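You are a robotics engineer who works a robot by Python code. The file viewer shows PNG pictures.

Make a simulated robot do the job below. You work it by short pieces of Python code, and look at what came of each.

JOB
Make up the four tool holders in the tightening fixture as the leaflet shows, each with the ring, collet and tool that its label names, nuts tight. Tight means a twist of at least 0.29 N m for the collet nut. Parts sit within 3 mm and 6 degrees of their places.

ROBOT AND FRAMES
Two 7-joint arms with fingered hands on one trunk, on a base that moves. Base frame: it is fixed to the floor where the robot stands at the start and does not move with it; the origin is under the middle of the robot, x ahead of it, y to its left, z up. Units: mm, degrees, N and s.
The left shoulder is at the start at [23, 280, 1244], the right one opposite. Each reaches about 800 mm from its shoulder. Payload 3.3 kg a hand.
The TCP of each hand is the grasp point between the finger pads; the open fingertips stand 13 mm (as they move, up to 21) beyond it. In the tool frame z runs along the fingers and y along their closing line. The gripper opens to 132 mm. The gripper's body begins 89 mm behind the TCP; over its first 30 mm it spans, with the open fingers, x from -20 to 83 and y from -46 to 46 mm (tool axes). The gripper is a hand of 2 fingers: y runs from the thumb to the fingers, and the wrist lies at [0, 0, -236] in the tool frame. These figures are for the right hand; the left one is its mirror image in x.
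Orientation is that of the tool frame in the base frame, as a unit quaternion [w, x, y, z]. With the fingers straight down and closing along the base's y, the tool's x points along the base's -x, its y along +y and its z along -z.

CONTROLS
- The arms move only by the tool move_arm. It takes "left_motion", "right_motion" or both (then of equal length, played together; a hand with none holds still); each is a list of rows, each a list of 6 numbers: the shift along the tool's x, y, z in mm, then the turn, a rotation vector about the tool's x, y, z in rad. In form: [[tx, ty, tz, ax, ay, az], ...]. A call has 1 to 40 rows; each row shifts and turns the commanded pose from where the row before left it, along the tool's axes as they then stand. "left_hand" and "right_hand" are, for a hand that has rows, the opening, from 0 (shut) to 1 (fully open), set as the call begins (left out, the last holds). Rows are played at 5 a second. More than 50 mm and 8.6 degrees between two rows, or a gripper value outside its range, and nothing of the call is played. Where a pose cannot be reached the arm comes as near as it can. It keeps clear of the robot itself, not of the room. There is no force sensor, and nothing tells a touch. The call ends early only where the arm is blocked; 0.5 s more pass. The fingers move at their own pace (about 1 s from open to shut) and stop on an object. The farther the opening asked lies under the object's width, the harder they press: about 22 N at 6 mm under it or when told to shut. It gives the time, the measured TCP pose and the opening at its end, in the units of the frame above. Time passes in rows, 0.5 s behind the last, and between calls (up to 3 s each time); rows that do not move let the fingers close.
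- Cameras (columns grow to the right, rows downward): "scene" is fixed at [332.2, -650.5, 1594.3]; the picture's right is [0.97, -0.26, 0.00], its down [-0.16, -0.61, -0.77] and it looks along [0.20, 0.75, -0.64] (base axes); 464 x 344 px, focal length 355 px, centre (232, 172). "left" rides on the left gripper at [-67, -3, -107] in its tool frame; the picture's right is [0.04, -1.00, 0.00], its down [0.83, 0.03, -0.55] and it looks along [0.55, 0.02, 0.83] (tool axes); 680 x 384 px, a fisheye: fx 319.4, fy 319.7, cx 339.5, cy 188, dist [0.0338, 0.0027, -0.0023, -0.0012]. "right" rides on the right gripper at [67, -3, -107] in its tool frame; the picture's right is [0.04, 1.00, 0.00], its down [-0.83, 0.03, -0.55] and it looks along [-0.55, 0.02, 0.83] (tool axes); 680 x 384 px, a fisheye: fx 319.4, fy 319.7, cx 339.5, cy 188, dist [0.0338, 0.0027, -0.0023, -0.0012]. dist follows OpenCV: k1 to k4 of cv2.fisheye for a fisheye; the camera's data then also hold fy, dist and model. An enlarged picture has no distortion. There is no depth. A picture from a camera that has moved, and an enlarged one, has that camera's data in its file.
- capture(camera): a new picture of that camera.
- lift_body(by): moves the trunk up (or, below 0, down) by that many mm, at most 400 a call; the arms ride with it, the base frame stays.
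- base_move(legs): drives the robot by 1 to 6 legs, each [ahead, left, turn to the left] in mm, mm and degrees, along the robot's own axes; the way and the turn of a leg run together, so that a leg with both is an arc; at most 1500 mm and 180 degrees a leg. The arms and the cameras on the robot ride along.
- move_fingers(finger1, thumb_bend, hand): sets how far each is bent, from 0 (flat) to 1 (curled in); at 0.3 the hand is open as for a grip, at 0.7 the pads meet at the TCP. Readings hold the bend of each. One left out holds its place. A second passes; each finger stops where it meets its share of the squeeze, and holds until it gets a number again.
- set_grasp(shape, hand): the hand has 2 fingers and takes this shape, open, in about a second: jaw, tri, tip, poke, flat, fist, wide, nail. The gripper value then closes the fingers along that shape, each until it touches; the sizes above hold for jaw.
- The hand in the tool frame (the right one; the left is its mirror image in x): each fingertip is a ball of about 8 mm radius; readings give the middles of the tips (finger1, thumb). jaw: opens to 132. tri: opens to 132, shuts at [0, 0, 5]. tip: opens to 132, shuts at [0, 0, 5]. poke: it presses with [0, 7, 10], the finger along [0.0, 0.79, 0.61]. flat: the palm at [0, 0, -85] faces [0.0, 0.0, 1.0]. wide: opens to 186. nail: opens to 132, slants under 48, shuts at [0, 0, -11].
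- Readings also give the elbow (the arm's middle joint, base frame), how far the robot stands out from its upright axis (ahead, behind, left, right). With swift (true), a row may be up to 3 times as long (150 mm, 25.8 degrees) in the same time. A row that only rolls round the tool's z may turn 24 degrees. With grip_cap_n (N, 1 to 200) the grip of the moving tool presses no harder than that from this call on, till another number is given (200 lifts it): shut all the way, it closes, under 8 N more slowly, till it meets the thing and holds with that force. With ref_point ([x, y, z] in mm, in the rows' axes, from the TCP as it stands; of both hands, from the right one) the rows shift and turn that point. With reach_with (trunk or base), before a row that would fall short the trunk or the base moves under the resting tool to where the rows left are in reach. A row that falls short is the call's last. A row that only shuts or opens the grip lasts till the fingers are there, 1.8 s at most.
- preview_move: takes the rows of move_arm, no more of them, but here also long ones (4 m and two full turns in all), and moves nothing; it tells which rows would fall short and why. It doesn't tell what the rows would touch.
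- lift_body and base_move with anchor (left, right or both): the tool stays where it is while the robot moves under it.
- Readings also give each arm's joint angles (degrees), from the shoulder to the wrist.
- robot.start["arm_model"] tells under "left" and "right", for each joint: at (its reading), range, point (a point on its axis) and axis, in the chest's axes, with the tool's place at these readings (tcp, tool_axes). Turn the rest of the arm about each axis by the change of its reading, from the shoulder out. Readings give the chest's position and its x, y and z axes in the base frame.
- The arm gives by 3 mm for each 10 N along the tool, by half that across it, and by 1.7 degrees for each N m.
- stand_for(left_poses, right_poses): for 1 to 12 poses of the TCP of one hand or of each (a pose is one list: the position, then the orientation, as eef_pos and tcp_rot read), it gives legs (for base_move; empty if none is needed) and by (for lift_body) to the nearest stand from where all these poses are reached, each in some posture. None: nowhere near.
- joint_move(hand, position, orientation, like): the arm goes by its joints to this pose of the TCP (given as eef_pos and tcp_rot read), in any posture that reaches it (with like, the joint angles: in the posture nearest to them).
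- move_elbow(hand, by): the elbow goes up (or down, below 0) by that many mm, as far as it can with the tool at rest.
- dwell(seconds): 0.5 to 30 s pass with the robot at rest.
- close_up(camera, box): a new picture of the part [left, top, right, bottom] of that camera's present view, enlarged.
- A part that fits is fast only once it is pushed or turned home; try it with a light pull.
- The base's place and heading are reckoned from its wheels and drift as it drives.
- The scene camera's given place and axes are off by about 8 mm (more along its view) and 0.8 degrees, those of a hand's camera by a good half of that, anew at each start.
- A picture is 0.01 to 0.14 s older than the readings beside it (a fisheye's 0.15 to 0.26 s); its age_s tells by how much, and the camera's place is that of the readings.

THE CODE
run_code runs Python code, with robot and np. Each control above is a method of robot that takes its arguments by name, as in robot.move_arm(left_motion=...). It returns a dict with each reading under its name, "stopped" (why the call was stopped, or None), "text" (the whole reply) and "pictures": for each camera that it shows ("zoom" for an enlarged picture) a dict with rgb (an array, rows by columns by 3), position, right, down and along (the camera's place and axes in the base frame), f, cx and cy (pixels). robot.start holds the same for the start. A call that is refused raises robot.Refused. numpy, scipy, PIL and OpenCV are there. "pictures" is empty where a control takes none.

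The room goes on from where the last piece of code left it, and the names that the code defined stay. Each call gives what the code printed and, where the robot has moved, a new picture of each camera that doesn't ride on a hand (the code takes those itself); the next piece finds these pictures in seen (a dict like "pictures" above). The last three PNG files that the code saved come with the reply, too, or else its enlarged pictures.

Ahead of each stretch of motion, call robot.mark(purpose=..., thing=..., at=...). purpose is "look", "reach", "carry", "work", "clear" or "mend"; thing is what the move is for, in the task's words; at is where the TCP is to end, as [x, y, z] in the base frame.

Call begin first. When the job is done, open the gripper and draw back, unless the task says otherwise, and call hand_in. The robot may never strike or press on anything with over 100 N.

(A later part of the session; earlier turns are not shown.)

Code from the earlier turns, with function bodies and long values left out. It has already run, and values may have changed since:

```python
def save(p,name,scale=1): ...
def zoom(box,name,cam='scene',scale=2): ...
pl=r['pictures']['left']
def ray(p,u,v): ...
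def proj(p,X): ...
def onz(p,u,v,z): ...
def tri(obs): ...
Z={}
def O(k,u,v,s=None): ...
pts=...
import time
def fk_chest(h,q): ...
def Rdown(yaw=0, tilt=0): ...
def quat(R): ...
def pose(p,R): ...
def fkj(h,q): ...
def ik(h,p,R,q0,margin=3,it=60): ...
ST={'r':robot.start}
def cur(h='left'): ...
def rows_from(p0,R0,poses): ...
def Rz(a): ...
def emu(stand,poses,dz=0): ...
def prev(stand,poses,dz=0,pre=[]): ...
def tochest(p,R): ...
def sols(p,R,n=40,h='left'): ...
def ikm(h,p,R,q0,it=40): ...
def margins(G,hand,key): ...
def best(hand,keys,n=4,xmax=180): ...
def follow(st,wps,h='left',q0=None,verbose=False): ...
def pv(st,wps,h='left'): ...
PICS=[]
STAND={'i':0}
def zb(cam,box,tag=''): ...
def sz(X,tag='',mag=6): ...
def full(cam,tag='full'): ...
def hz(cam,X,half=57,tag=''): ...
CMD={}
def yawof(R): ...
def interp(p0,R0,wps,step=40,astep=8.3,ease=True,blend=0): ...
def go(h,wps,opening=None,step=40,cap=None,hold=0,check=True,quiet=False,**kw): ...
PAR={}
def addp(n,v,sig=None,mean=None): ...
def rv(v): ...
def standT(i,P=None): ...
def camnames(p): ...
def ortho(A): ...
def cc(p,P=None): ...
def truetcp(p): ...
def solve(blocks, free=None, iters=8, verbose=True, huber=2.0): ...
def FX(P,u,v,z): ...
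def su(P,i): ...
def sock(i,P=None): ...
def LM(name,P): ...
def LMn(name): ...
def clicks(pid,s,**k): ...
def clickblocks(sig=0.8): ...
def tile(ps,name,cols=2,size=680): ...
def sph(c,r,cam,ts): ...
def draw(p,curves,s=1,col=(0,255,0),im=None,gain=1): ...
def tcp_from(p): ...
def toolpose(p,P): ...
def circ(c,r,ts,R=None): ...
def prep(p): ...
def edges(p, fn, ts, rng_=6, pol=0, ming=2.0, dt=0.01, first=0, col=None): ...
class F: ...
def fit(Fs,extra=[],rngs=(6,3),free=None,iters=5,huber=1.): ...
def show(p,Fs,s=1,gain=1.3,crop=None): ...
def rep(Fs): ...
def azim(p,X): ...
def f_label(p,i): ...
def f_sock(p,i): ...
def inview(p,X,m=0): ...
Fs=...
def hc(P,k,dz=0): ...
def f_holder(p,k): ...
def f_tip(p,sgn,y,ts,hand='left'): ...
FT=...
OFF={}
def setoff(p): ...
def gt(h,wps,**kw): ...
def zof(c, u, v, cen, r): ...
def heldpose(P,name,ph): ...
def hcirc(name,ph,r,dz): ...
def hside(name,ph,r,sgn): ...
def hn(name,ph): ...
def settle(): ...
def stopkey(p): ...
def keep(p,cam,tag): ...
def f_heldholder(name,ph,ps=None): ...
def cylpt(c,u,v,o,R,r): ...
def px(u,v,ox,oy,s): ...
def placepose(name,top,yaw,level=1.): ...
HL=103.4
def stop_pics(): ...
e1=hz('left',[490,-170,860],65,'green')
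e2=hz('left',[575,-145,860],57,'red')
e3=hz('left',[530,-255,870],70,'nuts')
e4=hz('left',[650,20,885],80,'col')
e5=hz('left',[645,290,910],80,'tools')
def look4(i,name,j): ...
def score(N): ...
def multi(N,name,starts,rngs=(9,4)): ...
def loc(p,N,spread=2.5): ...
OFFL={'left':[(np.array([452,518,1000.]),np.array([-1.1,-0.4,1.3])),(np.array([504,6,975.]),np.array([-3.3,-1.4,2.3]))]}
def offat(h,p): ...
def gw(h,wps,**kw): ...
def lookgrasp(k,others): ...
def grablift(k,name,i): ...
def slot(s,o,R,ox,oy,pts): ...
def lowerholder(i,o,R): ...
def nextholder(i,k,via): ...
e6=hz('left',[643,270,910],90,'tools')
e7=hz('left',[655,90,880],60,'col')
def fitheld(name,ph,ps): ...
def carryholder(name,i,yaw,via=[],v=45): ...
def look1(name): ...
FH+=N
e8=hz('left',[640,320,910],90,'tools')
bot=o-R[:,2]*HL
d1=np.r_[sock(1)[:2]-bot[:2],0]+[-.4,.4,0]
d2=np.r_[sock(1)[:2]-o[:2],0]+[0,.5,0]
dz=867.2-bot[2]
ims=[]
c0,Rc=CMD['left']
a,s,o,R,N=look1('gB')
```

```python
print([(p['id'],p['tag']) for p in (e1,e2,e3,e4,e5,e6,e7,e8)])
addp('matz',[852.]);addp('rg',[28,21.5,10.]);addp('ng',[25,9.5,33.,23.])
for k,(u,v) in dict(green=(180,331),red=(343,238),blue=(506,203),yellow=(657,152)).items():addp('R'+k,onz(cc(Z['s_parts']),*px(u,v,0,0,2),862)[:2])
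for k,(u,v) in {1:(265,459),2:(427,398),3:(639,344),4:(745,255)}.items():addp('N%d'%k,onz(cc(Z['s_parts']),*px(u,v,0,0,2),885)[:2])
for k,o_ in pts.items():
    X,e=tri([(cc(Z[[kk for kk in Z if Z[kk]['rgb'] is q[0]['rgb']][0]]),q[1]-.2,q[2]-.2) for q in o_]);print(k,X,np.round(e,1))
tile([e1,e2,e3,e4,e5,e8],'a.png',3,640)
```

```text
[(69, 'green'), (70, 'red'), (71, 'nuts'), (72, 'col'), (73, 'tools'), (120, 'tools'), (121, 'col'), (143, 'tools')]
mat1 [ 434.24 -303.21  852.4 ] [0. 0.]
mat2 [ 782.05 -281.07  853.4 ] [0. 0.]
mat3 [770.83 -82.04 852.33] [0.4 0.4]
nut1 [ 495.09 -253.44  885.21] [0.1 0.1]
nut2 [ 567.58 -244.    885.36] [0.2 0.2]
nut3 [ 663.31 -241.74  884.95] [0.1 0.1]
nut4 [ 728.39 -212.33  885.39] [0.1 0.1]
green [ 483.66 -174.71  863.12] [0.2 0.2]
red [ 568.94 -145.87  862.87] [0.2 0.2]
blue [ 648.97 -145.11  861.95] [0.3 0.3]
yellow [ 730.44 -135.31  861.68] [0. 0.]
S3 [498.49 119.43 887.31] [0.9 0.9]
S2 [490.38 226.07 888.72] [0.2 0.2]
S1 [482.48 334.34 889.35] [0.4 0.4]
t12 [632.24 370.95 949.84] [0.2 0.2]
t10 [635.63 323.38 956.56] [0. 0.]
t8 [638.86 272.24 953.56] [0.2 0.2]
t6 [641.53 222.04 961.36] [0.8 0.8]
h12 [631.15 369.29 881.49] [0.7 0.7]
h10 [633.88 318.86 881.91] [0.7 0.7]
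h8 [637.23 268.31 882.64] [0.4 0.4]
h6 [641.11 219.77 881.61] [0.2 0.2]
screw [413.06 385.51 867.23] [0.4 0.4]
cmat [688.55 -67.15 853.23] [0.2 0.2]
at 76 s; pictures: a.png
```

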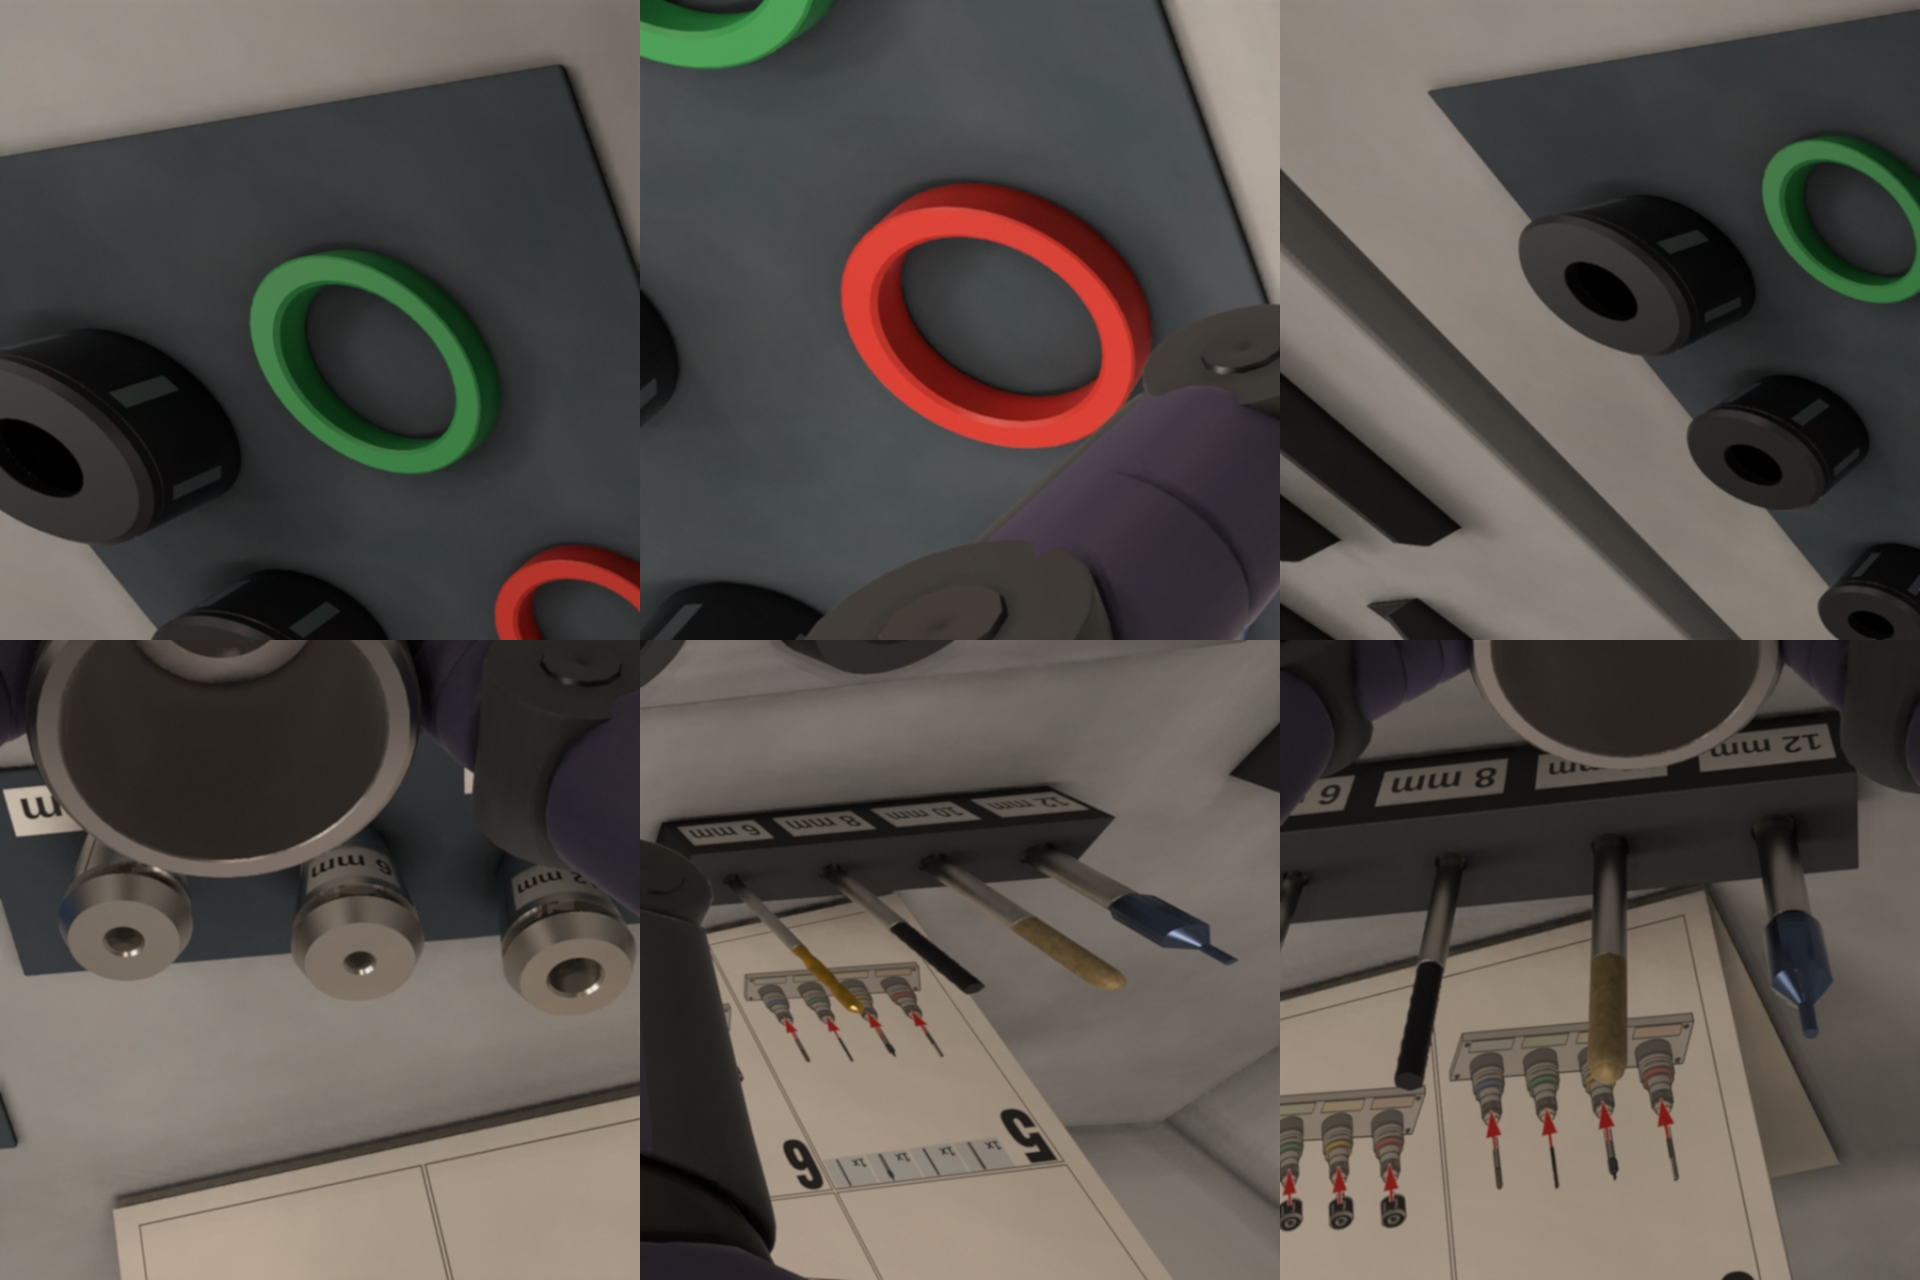

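```python
COLS=dict(green=[-.5,1,-.5],red=[1,-.5,-.5],blue=[-.5,-.2,.8],yellow=[.5,.4,-.9])
def f_ring(p,k):
    c0=np.r_[PAR['R'+k],857];a=azim(p,c0);n=['R'+k,'rg','matz'];col=COLS[k]
    top=lambda P:np.r_[P['R'+k],P['matz'][0]+P['rg'][2]];bot=lambda P:np.r_[P['R'+k],P['matz'][0]]
    return[F(p,n,lambda P,c,ts:circ(top(P),P['rg'][0],ts),a+180+np.linspace(-70,70,14),'rto'+k,col=col,pol=1,ming=2),
           F(p,n,lambda P,c,ts:circ(bot(P),P['rg'][0],ts),a+np.linspace(-70,70,14),'rbo'+k,col=col,pol=1,ming=1,sig=1.5),
           F(p,n,lambda P,c,ts:circ(top(P)-[0,0,1],P['rg'][1],ts),a+np.linspace(-50,50,10),'rti'+k,col=col,pol=-1,ming=2,sig=1.5)]
def f_nut(p,k):
    c0=np.r_[PAR['N%d'%k],870];a=azim(p,c0);n=['N%d'%k,'ng','matz']
    top=lambda P:np.r_[P['N%d'%k],P['matz'][0]+P['ng'][2]];bot=lambda P:np.r_[P['N%d'%k],P['matz'][0]]
    return[F(p,n,lambda P,c,ts:circ(top(P),P['ng'][1],ts),np.arange(0,360,18),'nh%d'%k,pol=-1,ming=2),
           F(p,n,lambda P,c,ts:circ(bot(P),P['ng'][0],ts),a+np.linspace(-70,70,14),'nb%d'%k,pol=-1,ming=1,sig=2.)]
FR=[]
for pid in (5,6,7,8,11,12,22,23,30,69,70,71,Z['r_parts']['id']):
    p=PICS[pid]
    for k in COLS:
        if inview(p,np.r_[PAR['R'+k],860],60):FR+=f_ring(p,k)
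    for k in(1,2,3,4):
        if inview(p,np.r_[PAR['N%d'%k],880],60):FR+=f_nut(p,k)
fit(FR,rngs=(10,5,3),free=lambda n:n[0] in'RN' or n in('rg','ng'))
for n in PAR:
    if n[0] in'RN' or n in('rg','ng'):print(n,PAR[n])
ALL=Fs+FH+FT+FR
for f in Fs+FH+FR:f.meas(3)
t0=time.time()
SIG=solve([f.block() for f in ALL if len(f.t)>2]+clickblocks(2.),huber=1.,iters=4);print(time.time()-t0)
for n in SIG:
    if n[:2] in('m_','fx','fz','rg','ng','ma','hg','hz','ti') or n[0] in'RN':print(n,PAR[n],SIG[n])
for n in SIG:
    if n[:4]=='stop':print(n,PAR[n])
tile([show(PICS[i],FR) for i in(5,6,7,22,30,69)],'a.png',3,640)
```

```text
rg [26.64 22.11 13.94]
ng [23.2  10.35 34.   23.  ]
Rgreen [ 483.96 -175.28]
Rred [ 568.79 -146.64]
Rblue [ 647.71 -146.25]
Ryellow [ 729.16 -136.58]
N1 [ 494.63 -254.3 ]
N2 [ 567.45 -244.45]
N3 [ 662.38 -242.47]
N4 [ 728.14 -212.66]
9.148566722869873
m_scene [-8.82 -4.5  11.67 -0.1  -0.31 -0.65] [1.22 0.89 0.94 0.03 0.05 0.05]
fx [496.21 170.47   3.71 109.99] [0.6  0.55 0.06 0.05]
fz [866.25 888.79] [0.77 0.77]
m_right [-0.34 -1.22  5.58  0.3   0.22 -0.33] [2.25 1.99 1.55 0.1  0.14 0.18]
m_left [-1.94  0.63  0.18  0.28 -0.03  0.53] [0.13 0.34 0.5  0.05 0.05 0.04]
hz [952.78] [0.77]
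hg [ 16.4   20.    31.44 -53.56] [   0.02 1000.      0.04    0.12]
tipl [-0.05  0.34  4.92  8.29] [0.2  0.14 0.49 0.08]
Rgreen [ 486.41 -175.45] [0.73 0.59]
rg [27.72 21.22 10.56] [0.06 0.07 0.14]
matz [853.44] [0.78]
Rred [ 571.28 -146.76] [0.72 0.59]
Rblue [ 650.54 -146.44] [0.73 0.62]
Ryellow [ 732.03 -136.62] [0.75 0.65]
N1 [ 497.56 -254.48] [0.78 0.61]
ng [24.74 10.38 31.58 23.  ] [   0.08    0.02    0.1  1000.  ]
N2 [ 570.42 -244.61] [0.78 0.62]
N3 [ 665.38 -242.51] [0.79 0.64]
N4 [ 731.19 -212.58] [0.79 0.66]
mat0 [ 424.36 -105.06  851.67] [1.13 1.31 1.67]
mat1 [ 436.93 -303.84  851.87] [1.9  1.09 3.  ]
mat2 [ 784.12 -281.44  853.35] [2.94 1.37 2.38]
mat3 [773.05 -82.3  852.1 ] [3.68 2.37 2.86]
stop_right_0_208.9_-347.5_1199.9 [-0.03  0.02 -0.09  0.    0.02  0.01]
stop_left_1_626.6_346.1_1399.4 [ 4.66 -0.49 -1.32 -0.02  0.07 -0.05]
stop_right_1_174.8_-351.6_1330.9 [ 1.44 -1.11 -1.4  -0.01 -0.03  0.03]
stop_left_1_529.8_509.3_1298.4 [ 1.22  0.24 -1.43  0.09  0.04  0.  ]
stop_left_1_398.4_508.0_1176.6 [ 0.55 -0.01  0.42  0.03 -0.23  0.07]
stop_left_1_386.5_521.2_1045.7 [ 0.01 -0.39  2.4  -0.07  0.11  0.08]
stop_left_1_386.5_520.2_1108.3 [-0.96  1.81 -5.22  0.13  0.03 -0.01]
stop_left_t16.7_386.3_521.5_1107.6 [ 0.06  0.11  0.86  0.04 -0.01 -0.01]
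stop_left_t21.3_436.8_10.7_1094.8 [-0.68 -1.46  0.2  -0.01  0.08 -0.02]
stop_left_t21.8_436.6_10.4_1094.9 [-0.62  0.54 -0.41 -0.02 -0.01  0.04]
stop_left_t31.7_494.7_527.2_1044.5 [ 1.11  2.98  0.6  -0.01  0.02 -0.07]
stop_left_t39.3_434.4_127.4_1093.4 [ 0.2  -1.32  0.59 -0.01 -0.02  0.05]
stop_left_t47.7_382.1_619.7_1045.2 [ 0.03  1.54  0.48 -0.05  0.03 -0.02]
stop_left_t54.8_427.1_230.6_1092.2 [ 0.49 -0.28  0.64  0.01 -0.02  0.06]
stop_left_t63.7_491.3_628.9_1045.0 [-0.02  0.2   1.93 -0.   -0.03 -0.02]
stop_left_t71.4_416.6_342.4_1101.3 [ 0.48  0.21 -0.25  0.08  0.    0.02]
at 76 s; pictures: a.png
```

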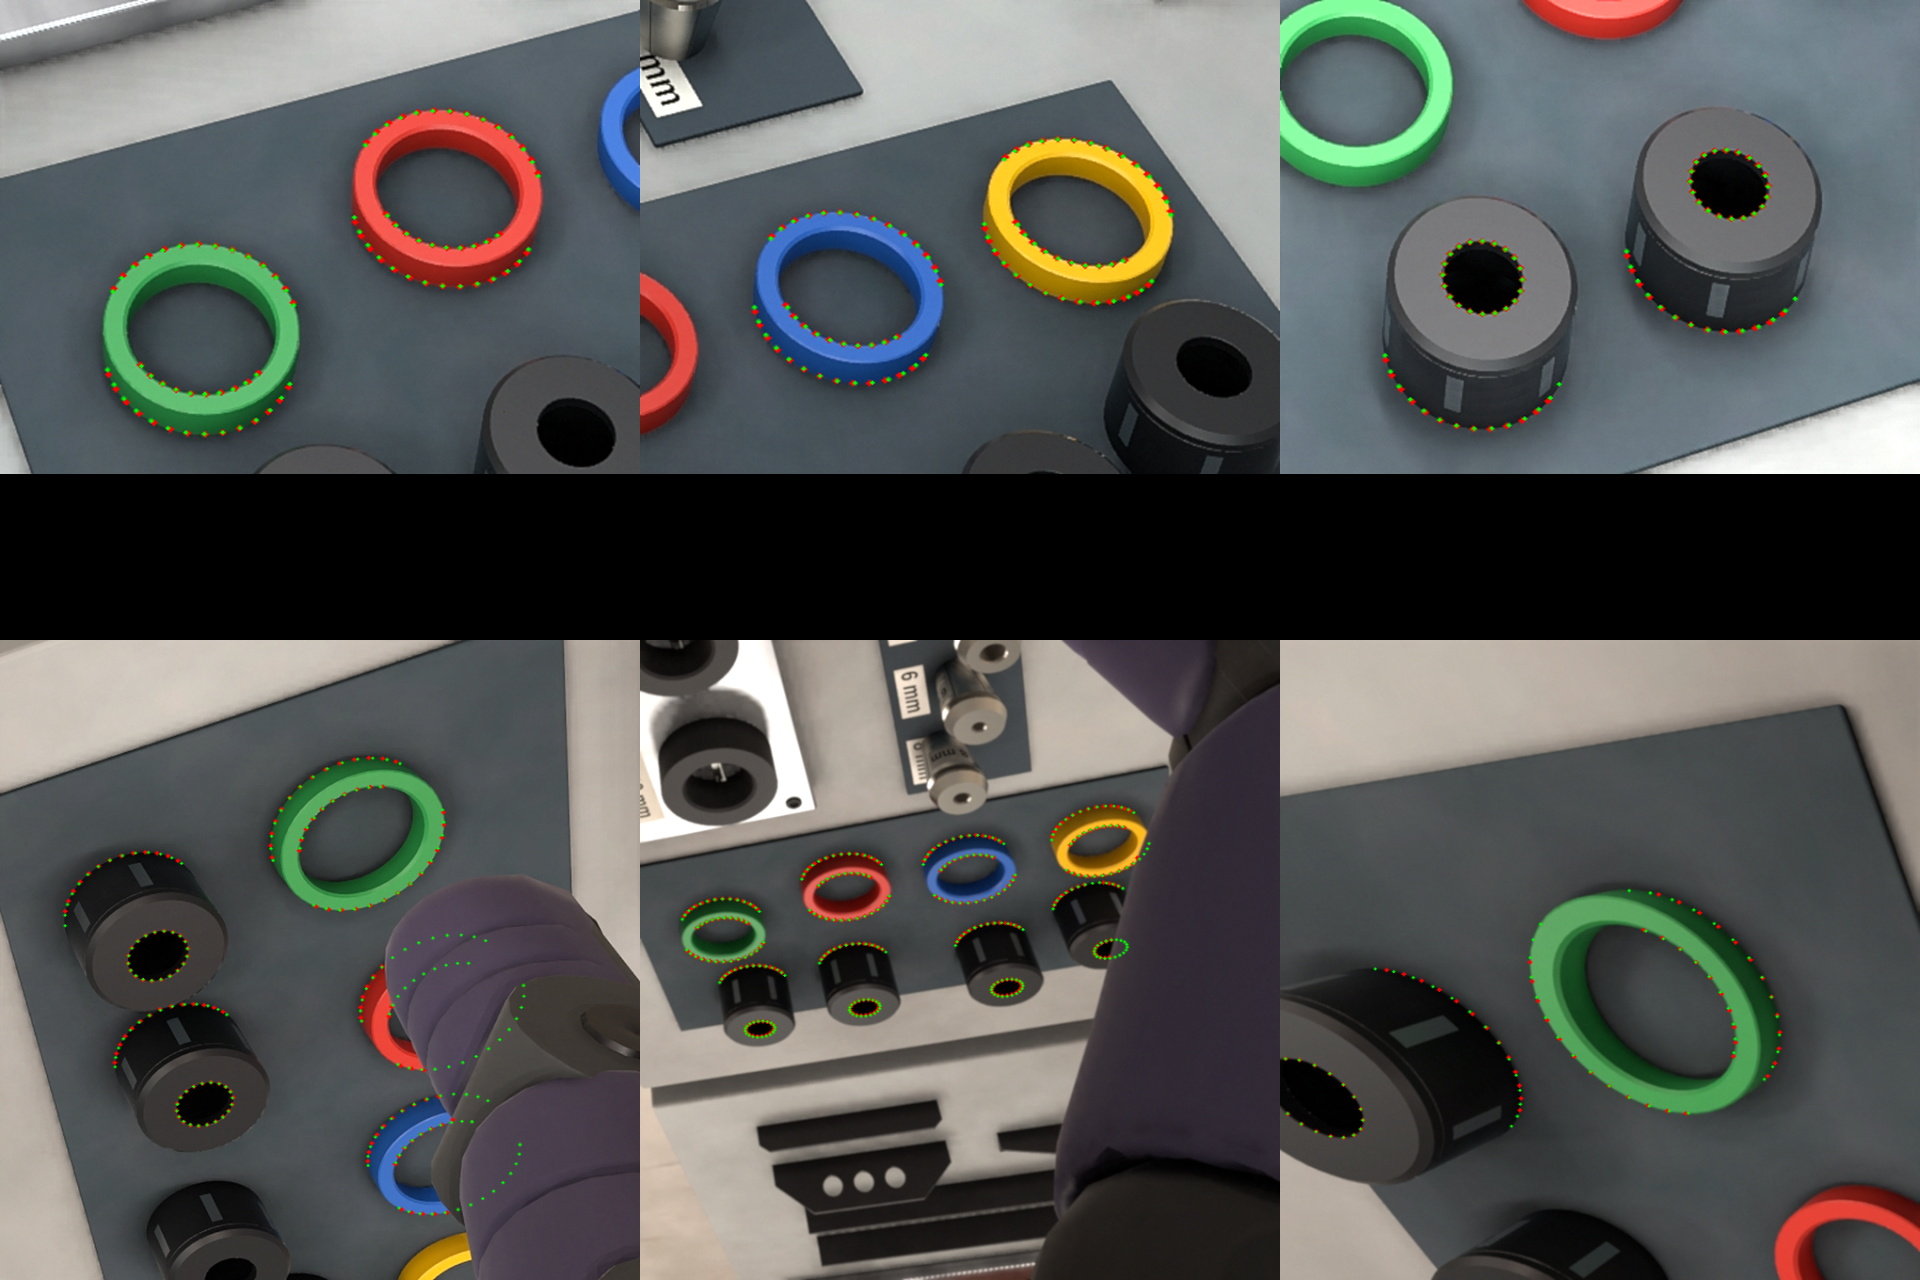

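```python
def emu2(st,wps):
    x,y,h=ST['r']['robot x, y, heading'];out=[]
    for w in wps:
        p,R=np.array(w[0],float),w[1]
        out.append((Rz(h)@Rz(-st[2])@(p-[st[0],st[1],st[3]])+[x,y,0],Rz(h-st[2])@R))
    return out
def pv2(st,wps,h='right'):
    p0,R0=cur(h)
    try:r=robot.preview_move(**{h+'_motion':rows_from(p0,R0,emu2(st,wps))})
    except Exception as e:return str(e)
    return r['text'].split('\n')[0][:170]
def S(i,z,R):return([*sock(i)[:2],z],R)
def P2(xy,z,R):return([*xy[:2],z],R)
CP={'c10':(650,121),'c12':(657,74),'c6':(648,21),'c8':(637,-36)};TP={12:(633.5,369.5),10:(636.5,319.5),8:(639.7,269.5),6:(643,219.6)}
Y45=Rdown(45);Y10=Rdown(10)
def ringpath(k,i):return[P2(PAR['R'+k],930,Y45),P2(PAR['R'+k],867,Y45),P2(PAR['R'+k],1000,Y45),S(i,1000,Y10),S(i,925,Y10),S(i,1000,Y10)]
for st in [(85,130,37,0),(70,140,37,0),(75,120,40,0),(100,160,30,0),(60,150,40,0),(70,170,35,0)]:
    print(st)
    print('  rings',pv2(st,ringpath('red',1)+ringpath('yellow',2)+ringpath('green',3)))
    w=ringpath('red',1)[:4]
    print('  nuts',pv2(st,w+[S(1,1070,Y10),S(1,975,Y10),S(4,1070,Y10),P2(PAR['N4'],950,Y10),P2(PAR['N4'],875,Y10),P2(PAR['N4'],950,Y10),S(4,1070,Y10),S(4,975,Y10),S(4,1070,Y10),P2(PAR['N1'],950,Y10),P2(PAR['N1'],875,Y10),P2(PAR['N1'],1070,Y10),S(1,1070,Y10)]))
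    for tl in (0,15,25):
        Rt=Rdown(50,tl)
        print('  tools',tl,pv2(st,w+[P2(TP[12],1000,Rt),P2(TP[12],935,Rt),P2(TP[12],1050,Rt),S(2,1070,Rt),S(2,1000,Rt),S(2,1070,Rt),P2(TP[10],1000,Rt),P2(TP[10],935,Rt),P2(TP[10],1050,Rt),S(4,1070,Rt),S(4,1000,Rt)]))
```

```text
(85, 130, 37, 0)
  rings right hand would fall short: row 2, 4, 5, 6, 7, 8, 9, 10, 11, 12, 13, 16, 17, 18 (row 2: joint 1 at its end (1 is at the shoulder); short by 40.0 mm and 0.0 degrees; anot
  nuts right hand would fall short: row 2, 4, 5, 6, 7, 8, 9, 10, 17 (row 2: joint 1 at its end (1 is at the shoulder); short by 40.0 mm and 0.0 degrees; another posture of the a
  tools 0 right hand would fall short: row 2, 4, 5, 6, 7, 8, 9, 10, 11, 12, 13, 14 (row 2: joint 1 at its end (1 is at the shoulder); short by 40.0 mm and 0.0 degrees; another post
  tools 15 right hand would fall short: row 2, 4, 5, 6, 7, 8, 9, 10, 11, 12, 13, 14 (row 2: joint 1 at its end (1 is at the shoulder); short by 40.0 mm and 0.0 degrees; another post
  tools 25 right hand would fall short: row 2, 4, 5, 6, 7, 8, 9, 10, 11, 12, 13, 14, 15 (row 2: joint 1 at its end (1 is at the shoulder); short by 40.0 mm and 0.0 degrees; another 
(70, 140, 37, 0)
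  rings right hand would fall short: row 2, 4, 5, 6, 7, 8, 9, 10, 11, 12, 13, 16, 17, 18 (row 2: joint 1 at its end (1 is at the shoulder); short by 40.0 mm and 0.0 degrees; anot
  nuts right hand would fall short: row 2, 4, 5, 6, 7, 8, 9, 10, 17 (row 2: joint 1 at its end (1 is at the shoulder); short by 40.0 mm and 0.0 degrees; another posture of the a
  tools 0 right hand would fall short: row 2, 4, 5, 6, 7, 8, 9, 10, 11, 12, 13, 14 (row 2: joint 1 at its end (1 is at the shoulder); short by 40.0 mm and 0.0 degrees; another post
  tools 15 right hand would fall short: row 2, 4, 5, 6, 7, 8, 9, 10, 11, 12, 13, 14 (row 2: joint 1 at its end (1 is at the shoulder); short by 40.0 mm and 0.0 degrees; another post
  tools 25 right hand would fall short: row 2, 4, 5, 6, 7, 8, 9, 10, 11, 12, 13, 14, 15 (row 2: joint 1 at its end (1 is at the shoulder); short by 40.0 mm and 0.0 degrees; another 
(75, 120, 40, 0)
  rings right hand would fall short: row 2, 4, 5, 6, 7, 8, 9, 10, 11, 12, 13, 16, 17, 18 (row 2: joint 1 at its end (1 is at the shoulder); short by 33.0 mm and 0.0 degrees; anot
  nuts right hand would fall short: row 2, 4, 5, 6, 7, 8, 9, 10, 17 (row 2: joint 1 at its end (1 is at the shoulder); short by 33.0 mm and 0.0 degrees; another posture of the a
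  tools 0 right hand would fall short: row 2, 4, 5, 6, 7, 8, 9, 10, 11, 12, 13, 14 (row 2: joint 1 at its end (1 is at the shoulder); short by 33.0 mm and 0.0 degrees; another post
  tools 15 right hand would fall short: row 2, 4, 5, 6, 7, 8, 9, 10, 11, 12, 13, 14 (row 2: joint 1 at its end (1 is at the shoulder); short by 33.0 mm and 0.0 degrees; another post
  tools 25 right hand would fall short: row 2, 4, 5, 6, 7, 8, 9, 10, 11, 12, 13, 14, 15 (row 2: joint 1 at its end (1 is at the shoulder); short by 33.0 mm and 0.0 degrees; another 
(100, 160, 30, 0)
  rings right hand would fall short: row 2, 3, 4, 5, 6, 7, 8, 9, 10, 11, 12, 13, 14, 16, 17, 18 (row 2: joint 1 at its end (1 is at the shoulder); short by 52.0 mm and 0.0 degree
  nuts right hand would fall short: row 2, 3, 4, 5, 6, 7, 8, 9, 10, 11, 17 (row 2: joint 1 at its end (1 is at the shoulder); short by 52.0 mm and 0.0 degrees; another posture o
  tools 0 right hand would fall short: row 2, 3, 4, 5, 6, 7, 8, 9, 10, 11, 12, 13, 14 (row 2: joint 1 at its end (1 is at the shoulder); short by 52.0 mm and 0.0 degrees; another p
  tools 15 right hand would fall short: row 2, 3, 4, 5, 6, 7, 8, 9, 10, 11, 12, 13, 14 (row 2: joint 1 at its end (1 is at the shoulder); short by 52.0 mm and 0.0 degrees; another p
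  tools 25 right hand would fall short: row 2, 3, 4, 5, 6, 7, 8, 9, 10, 11, 12, 13, 14, 15 (row 2: joint 1 at its end (1 is at the shoulder); short by 52.0 mm and 0.0 degrees; anoth
(60, 150, 40, 0)
  rings right hand would fall short: row 4, 5, 6, 7, 8, 9, 10, 11, 12, 13, 17, 18 (row 4: joint 1, 2 at its end (1 is at the shoulder); short by 200.0 mm and 14.0 degrees; anothe
  nuts right hand would fall short: row 4, 5, 6, 7, 8, 9, 10, 17 (row 4: joint 1, 2 at its end (1 is at the shoulder); short by 200.0 mm and 14.0 degrees; another posture of the
  tools 0 right hand would fall short: row 4, 5, 6, 7, 8, 9, 10, 11, 12, 13, 14 (row 4: joint 1, 2 at its end (1 is at the shoulder); short by 200.0 mm and 14.0 degrees; another po
  tools 15 right hand would fall short: row 4, 5, 6, 7, 8, 9, 10, 11, 12, 13, 14 (row 4: joint 1, 2 at its end (1 is at the shoulder); short by 200.0 mm and 14.0 degrees; another po
  tools 25 right hand would fall short: row 4, 5, 6, 7, 8, 9, 10, 11, 12, 13, 14, 15 (row 4: joint 1, 2 at its end (1 is at the shoulder); short by 200.0 mm and 14.0 degrees; anothe
(70, 170, 35, 0)
  rings right hand would fall short: row 2, 4, 5, 6, 7, 8, 9, 10, 11, 12, 13, 16, 17, 18 (row 2: joint 1 at its end (1 is at the shoulder); short by 40.0 mm and 0.0 degrees; anot
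  nuts right hand would fall short: row 2, 4, 5, 6, 7, 8, 9, 10, 11, 17 (row 2: joint 1 at its end (1 is at the shoulder); short by 40.0 mm and 0.0 degrees; another posture of t
  tools 0 right hand would fall short: row 2, 4, 5, 6, 7, 8, 9, 10, 11, 12, 13, 14 (row 2: joint 1 at its end (1 is at the shoulder); short by 40.0 mm and 0.0 degrees; another post
  tools 15 right hand would fall short: row 2, 4, 5, 6, 7, 8, 9, 10, 11, 12, 13, 14 (row 2: joint 1 at its end (1 is at the shoulder); short by 40.0 mm and 0.0 degrees; another post
  tools 25 right hand would fall short: row 2, 4, 5, 6, 7, 8, 9, 10, 11, 12, 13, 14 (row 2: joint 1 at its end (1 is at the shoulder); short by 40.0 mm and 0.0 degrees; another post
at 76 s; pictures: scene
```

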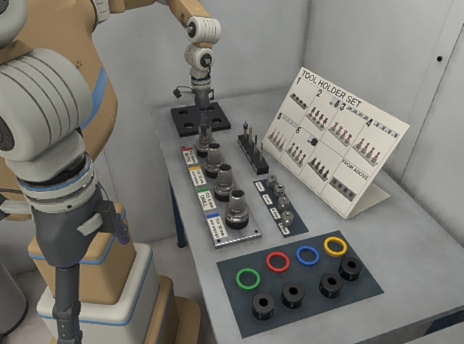

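```python
def short(t):return t.replace('right hand would fall short: ','').replace(' (1 is at the shoulder)','')[:120]
for st in [(85,130,37,0),(70,140,37,0),(75,120,40,0),(60,150,40,0),(70,170,35,0),(60,140,45,0)]:
    print(st)
    w=ringpath('green',3)[:4]
    print('  rings',short(pv2(st,w+ringpath('red',1)+ringpath('yellow',2))))
    print('  nuts',short(pv2(st,w+[S(1,1070,Y10),S(1,975,Y10),S(4,1070,Y10),P2(PAR['N4'],950,Y10),P2(PAR['N4'],875,Y10),P2(PAR['N4'],950,Y10),S(4,1070,Y10),S(4,975,Y10),S(4,1070,Y10),P2(PAR['N1'],950,Y10),P2(PAR['N1'],875,Y10),P2(PAR['N1'],1070,Y10),S(1,1070,Y10)])))
    for tl in (0,20):
        Rt=Rdown(50,tl)
        print('  tools',tl,short(pv2(st,w+[P2(TP[12],1000,Rt),P2(TP[12],935,Rt),P2(TP[12],1050,Rt),S(2,1070,Rt),S(2,1000,Rt),S(2,1070,Rt),P2(TP[10],1000,Rt),P2(TP[10],935,Rt),P2(TP[10],1050,Rt),S(4,1070,Rt),S(4,1000,Rt)])))
```

```text
(85, 130, 37, 0)
  rings row 4, 6, 8, 9, 10, 11, 12, 13, 14, 15, 16 (row 4: joint 1, 2 at its end; short by 34.0 mm and 4.0 degrees; another po
  nuts row 4, 5, 6, 7, 8, 9, 10, 17 (row 4: joint 1, 2 at its end; short by 34.0 mm and 4.0 degrees; another posture of the a
  tools 0 row 4, 5, 6, 7, 8, 9, 10, 11, 12, 13, 14 (row 4: joint 1, 2 at its end; short by 34.0 mm and 4.0 degrees; another post
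  tools 20 row 4, 5, 6, 7, 8, 9, 10, 11, 12, 13, 14, 15 (row 4: joint 1, 2 at its end; short by 34.0 mm and 4.0 degrees; another 
(70, 140, 37, 0)
  rings every row is in reach
  nuts row 11, 17 (row 11: joint 4 at its end; short by 310.0 mm and 0.0 degrees; another posture of the arm reaches the last
  tools 0 row 5, 6, 7, 8, 11, 12, 13 (row 5: joint 3 at its end; short by 65.0 mm and 9.0 degrees; another posture of the arm re
  tools 20 row 14 (row 14: joint 3, 4 at its end; short by 25.0 mm and 0.0 degrees; another posture of the arm reaches the last p
(75, 120, 40, 0)
  rings row 4, 6, 8, 9, 10, 11, 12, 13, 14, 15, 16 (row 4: joint 1, 2 at its end; short by 17.0 mm and 2.0 degrees; another po
  nuts row 4, 5, 6, 7, 8, 9, 10, 17 (row 4: joint 1, 2 at its end; short by 17.0 mm and 2.0 degrees; another posture of the a
  tools 0 row 4, 5, 6, 7, 8, 9, 10, 11, 12, 13, 14 (row 4: joint 1, 2 at its end; short by 17.0 mm and 2.0 degrees; another post
  tools 20 row 4, 5, 6, 7, 8, 9, 10, 11, 12, 13, 14, 15 (row 4: joint 1, 2 at its end; short by 17.0 mm and 2.0 degrees; another 
(60, 150, 40, 0)
  rings every row is in reach
  nuts row 9, 17 (row 9: joint 3 at its end; short by 10.0 mm and 0.0 degrees; another posture of the arm reaches the last po
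  tools 0 row 5, 6, 7, 11, 12, 13 (row 5: joint 3 at its end; short by 50.0 mm and 7.0 degrees; another posture of the arm reach
  tools 20 row 14 (row 14: joint 4 at its end; short by 35.0 mm and 0.0 degrees; another posture of the arm reaches the last pose
(70, 170, 35, 0)
  rings every row is in reach
  nuts row 9, 11, 17 (row 9: joint 3, 4 at its end; short by 32.0 mm and 0.0 degrees; another posture of the arm reaches the 
  tools 0 row 5, 6, 7, 8, 11, 12, 13 (row 5: joint 3 at its end; short by 53.0 mm and 8.0 degrees; another posture of the arm re
  tools 20 row 14 (row 14: joint 4 at its end; short by 13.0 mm and 0.0 degrees; another posture of the arm reaches the last pose
(60, 140, 45, 0)
  rings row 1, 8, 9, 10, 11, 12, 13, 14, 15, 16 (row 1: joint 2, 4 at its end; short by 287.0 mm and 0.0 degrees; another post
  nuts row 1, 5, 6, 7, 8, 11, 17 (row 1: joint 2, 4 at its end; short by 287.0 mm and 0.0 degrees; another posture of the arm
  tools 0 row 1, 5, 6, 7, 8, 9, 10, 11, 12, 13, 14 (row 1: joint 2, 4 at its end; short by 287.0 mm and 0.0 degrees; another pos
  tools 20 row 1, 5, 6, 7, 8, 9, 10, 11, 12, 13, 14, 15 (row 1: joint 2, 4 at its end; short by 287.0 mm and 0.0 degrees; another
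at 76 s; pictures: scene
```

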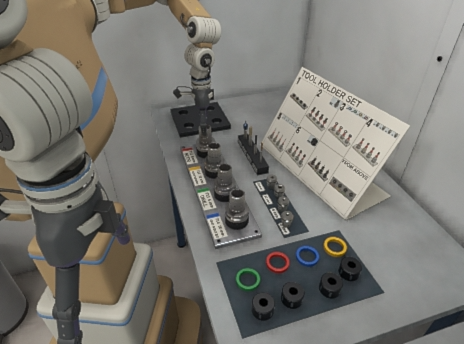

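```python
OFFL['left']=[(q,o_+[2.3,-.1,-1.]) for q,o_ in OFFL['left']]
robot.mark(purpose='clear',thing='tool holder',at=[511,53,1130])
r=go('left',[],opening=0.8,hold=1)
c0,Rc=CMD['left']
r=go('left',[(c0+[0,0,45],Rc,30),([511,53,1130],Rdown(70,-12),45)],hold=2)
print(r['left_elbow'],r['stands out'])
sa=sz(sock(1)+[0,-55,40],'h12');sb=sz(sock(3)+[0,-55,40],'h34');tile([sa,sb],'a.png',2,900)
print(short(pv2((66,145,38,0),ringpath('green',3)[:4]+ringpath('red',1)+ringpath('yellow',2))))
```

```text
t 77.8 rows 1 at [484.6 336.8 961.6] yaw 168.6 err [ 2.17 -0.29  0.62] rot err [0.06 0.13 0.21] w 105.2 q [  87.   71. -116.  121.  -64.  -16.   55.] stopped None
t 82.3 rows 17 at [ 512.7   53.4 1130.4] yaw 70.2 err [1.7 0.4 0.4] rot err [-0.07 -0.27  0.22] w 105.2 q [ 109.   28. -104.  105.  -69.   17.  -10.] stopped None
[496.2, 319.3, 1451.7] [460.0, 304.0, 453.0, 534.0]
every row is in reach
at 82 s; pictures: scene, a.png
```

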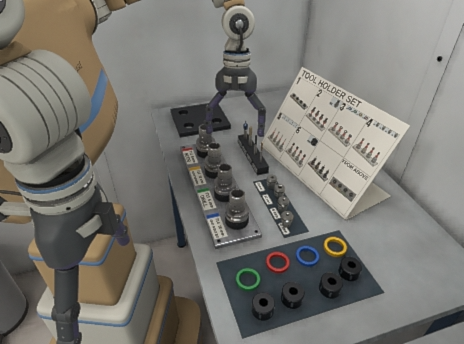

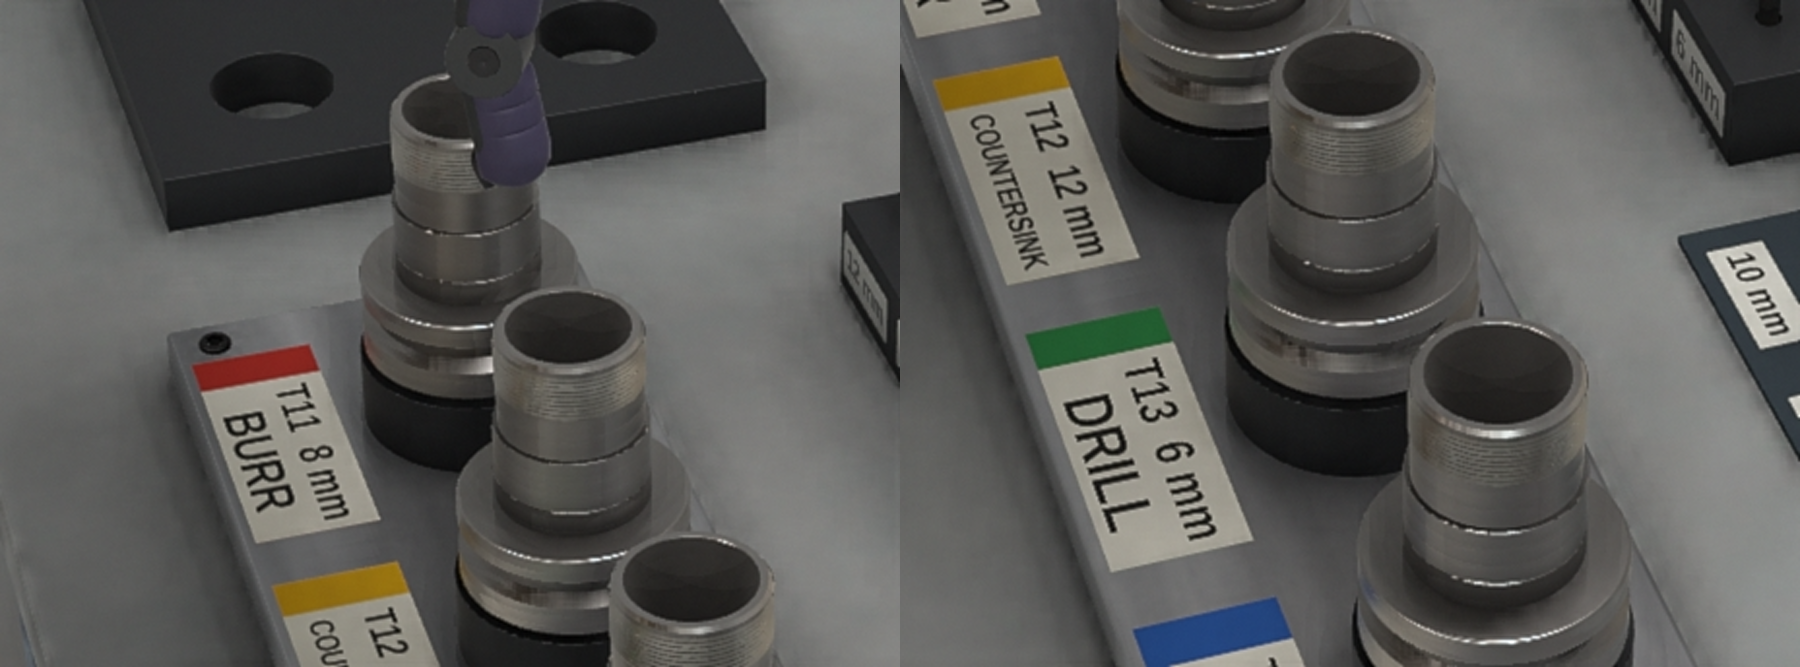

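```python
p=PICS[15];c=cc(p)
for u,v in[(497,262),(520,298),(545,335),(565,365)]:print('floor',onz(c,u/1.5,v/1.5,0))
c=cc(Z['l_rob']) if 'cam' in Z['l_rob'] else Z['l_rob']
for u,v in[(143,640),(152,700),(172,790)]:print('floor2',onz(c,u/1.5,v/1.5,0))
print('screw on wall',tri([(pl,338/1.5,266/1.5),(cc(PICS[15]),445/1.5,372/1.5)]))
print('table end',onz(cc(PICS[16]),20/1.5,562/1.5,849.5),onz(cc(PICS[16]),400/1.5,1005/1.5,849.5))
for s_ in np.linspace(0,1,6):
    h=-20.3+58.3*s_;b=np.array([102.8,43.8,0])+np.array([-37,101,0])*s_
    e=Rz(20.3)@(np.array(ST['r']['left_elbow'])-[102.8,43.8,0]);print(np.round(h),Rz(h)@e+b)
```

```text
floor [-128.06  707.19    0.  ]
floor [-297.56  691.94   -0.  ]
floor [-494.17  669.68    0.  ]
floor [-673.57  650.31    0.  ]
floor2 [174.03 715.85   0.  ]
floor2 [-20.   714.44   0.  ]
floor2 [-388.25  685.77    0.  ]
screw on wall (array([ 51.51, 731.31, 693.73]), [np.float64(0.8103755513737729), np.float64(0.8103755513737334)])
table end [575.37 724.69 849.5 ] [392.26 711.89 849.5 ]
-20.0 [ 496.2  319.3 1451.7]
-9.0 [ 425.    413.32 1451.7 ]
3.0 [ 340.2   492.93 1451.7 ]
15.0 [ 244.99  555.66 1451.7 ]
26.0 [ 143.    599.78 1451.7 ]
38.0 [  38.12  624.28 1451.7 ]
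at 82 s; pictures: none, as the robot has not moved
```

```python
r=robot.move_elbow(hand='left',by=50);ST['r']=r;print(r['left_elbow'],r['left_joint angles'],r['stands out'],r['left_eef_pos'])
robot.mark(purpose='reach',thing='green ring',at=[486,-175,867])
r=robot.base_move(legs=[[-22,110,58.3]]);ST['r']=r;print(r['text'])
STAND['i']=2;addp('stand2',np.zeros(3),[10,10,2]);CMD.clear();OFF.clear()
ST['r']=robot.dwell(seconds=1.0);print(cur('left')[0],cur('right')[0],ST['r']['robot x, y, heading'])
pl2=full('left');pr2=full('right');tile([pl2,pr2],'a.png',1,1000)
```

```text
[478.0, 305.5, 1500.9] [120.7, 23.8, -122.2, 107.5, -51.0, 22.0, -4.6] [460.0, 304.0, 443.0, 535.0] [512.3, 53.1, 1130.7]
time_s: 86.4
left_eef_pos: [275.1, 500.4, 1130.5]
left_tcp_rot: [0.044, 0.895, -0.434, 0.095]
left_width: 105.2
left_shape: jaw
left_bend: [0.38, 0.39]
left_fingertips: [[0.4, 60.7, 4.7], [-0.2, -62.5, 5.2]]
left_joint angles: [120.5, 23.9, -122.1, 107.4, -51.1, 22.0, -4.7]
left_elbow: [40.9, 609.2, 1498.8]
right_eef_pos: [493.6, 45.0, 1223.5]
right_tcp_rot: [-0.001, -0.326, 0.945, 0.001]
right_width: 131.8
right_shape: jaw
right_bend: [0.3, 0.3]
right_fingertips: [[0.0, 74.1, 4.9], [-0.2, -74.3, 4.6]]
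right_joint angles: [-12.8, 139.2, 26.2, 133.0, -56.4, 36.5, 72.0]
right_elbow: [422.8, -157.9, 1588.8]
trunk travel left (down, up): [-654.0, 107.0]
robot x, y, heading: [65.5, 146.8, 38.1]
stands out: [460.0, 309.0, 443.0, 534.0]
chest position: [67.5, 149.6, 1371.8]
chest axes: [[0.7877, 0.616, -0.005], [-0.616, 0.7877, 0.0008], [0.0044, 0.0024, 1.0]]
[ 275.1  500.3 1130.5] [ 493.3   44.7 1223.6] [65.6, 146.7, 38.1]
at 87 s; pictures: scene, a.png
```

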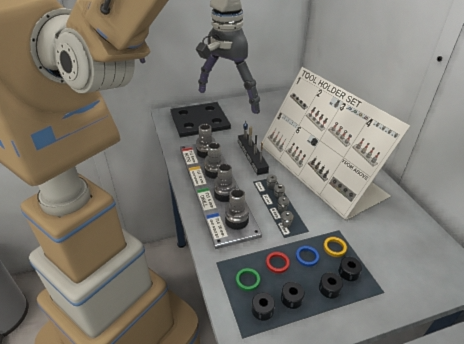

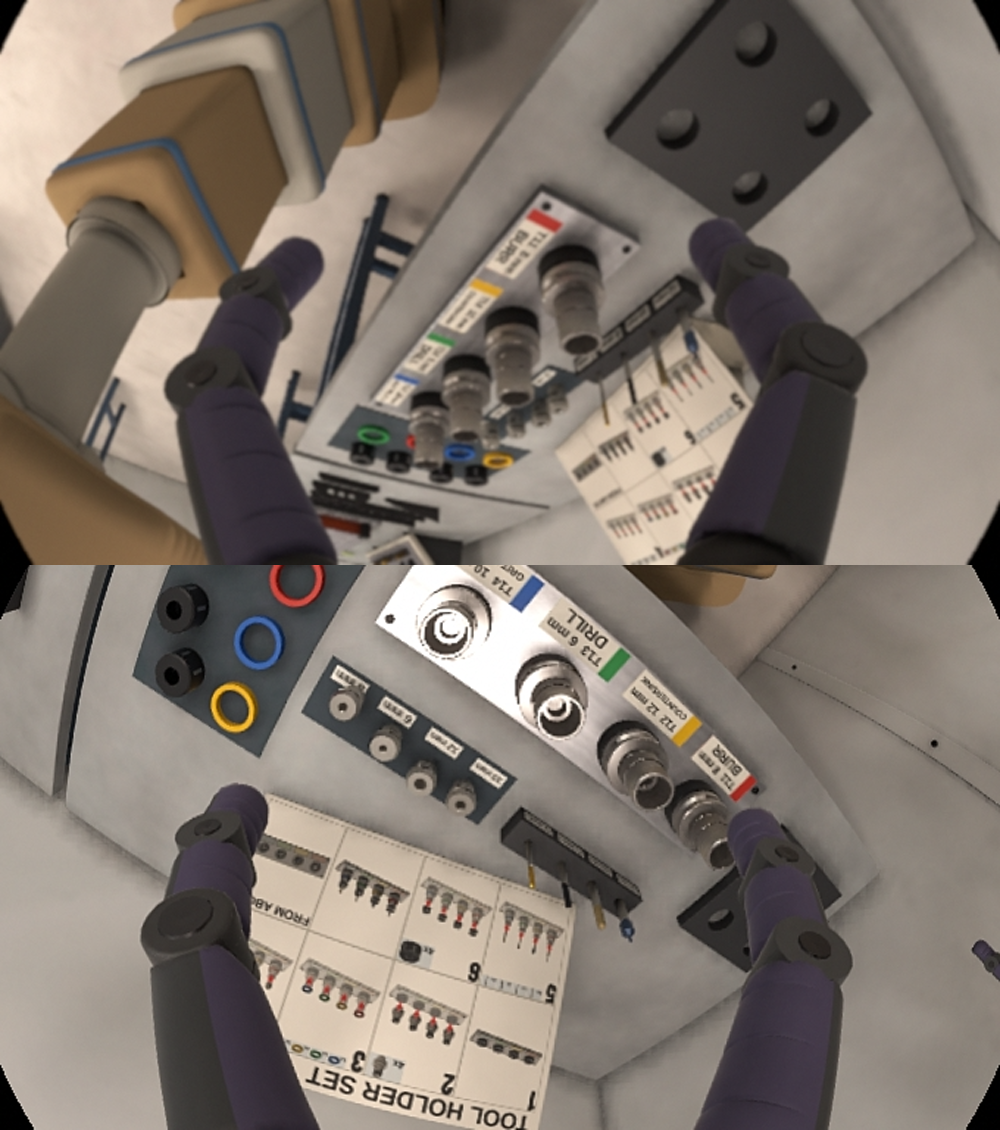

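```python
r1=hz('right',FX(PAR,su(PAR,3),-25,880),70,'S3');r2=hz('right',FX(PAR,su(PAR,1.5),-25,880),65,'S12');r3=hz('right',[650,-180,860],70,'by');r4=hz('right',[650,40,880],75,'col');r5=hz('right',[638,295,910],60,'tools');r6=hz('right',FX(PAR,su(PAR,4),-25,880),65,'S4')
l1=hz('left',FX(PAR,su(PAR,1.5),-15,900),70,'S12');l2=hz('left',FX(PAR,su(PAR,3.5),-15,900),57,'S34')
t,R=pr2['tcp'];rt1=hz('right',t+R@[0,74,0],57,'tip');rt2=hz('right',t+R@[0,-74,0],57,'tip')
N=[f_label(r1,3),f_label(r2,1),f_label(r2,2),f_label(r6,4),f_label(l1,1),f_label(l1,2),f_label(l2,3),f_label(l2,4)]+f_ring(r3,'blue')+f_ring(r3,'yellow')+f_nut(r3,3)+f_nut(r3,4)
tile([show(q,N) for q in(r1,r2,r3,r6,l1,l2)],'a.png',3,640)
```

```text
at 87 s; pictures: a.png
```

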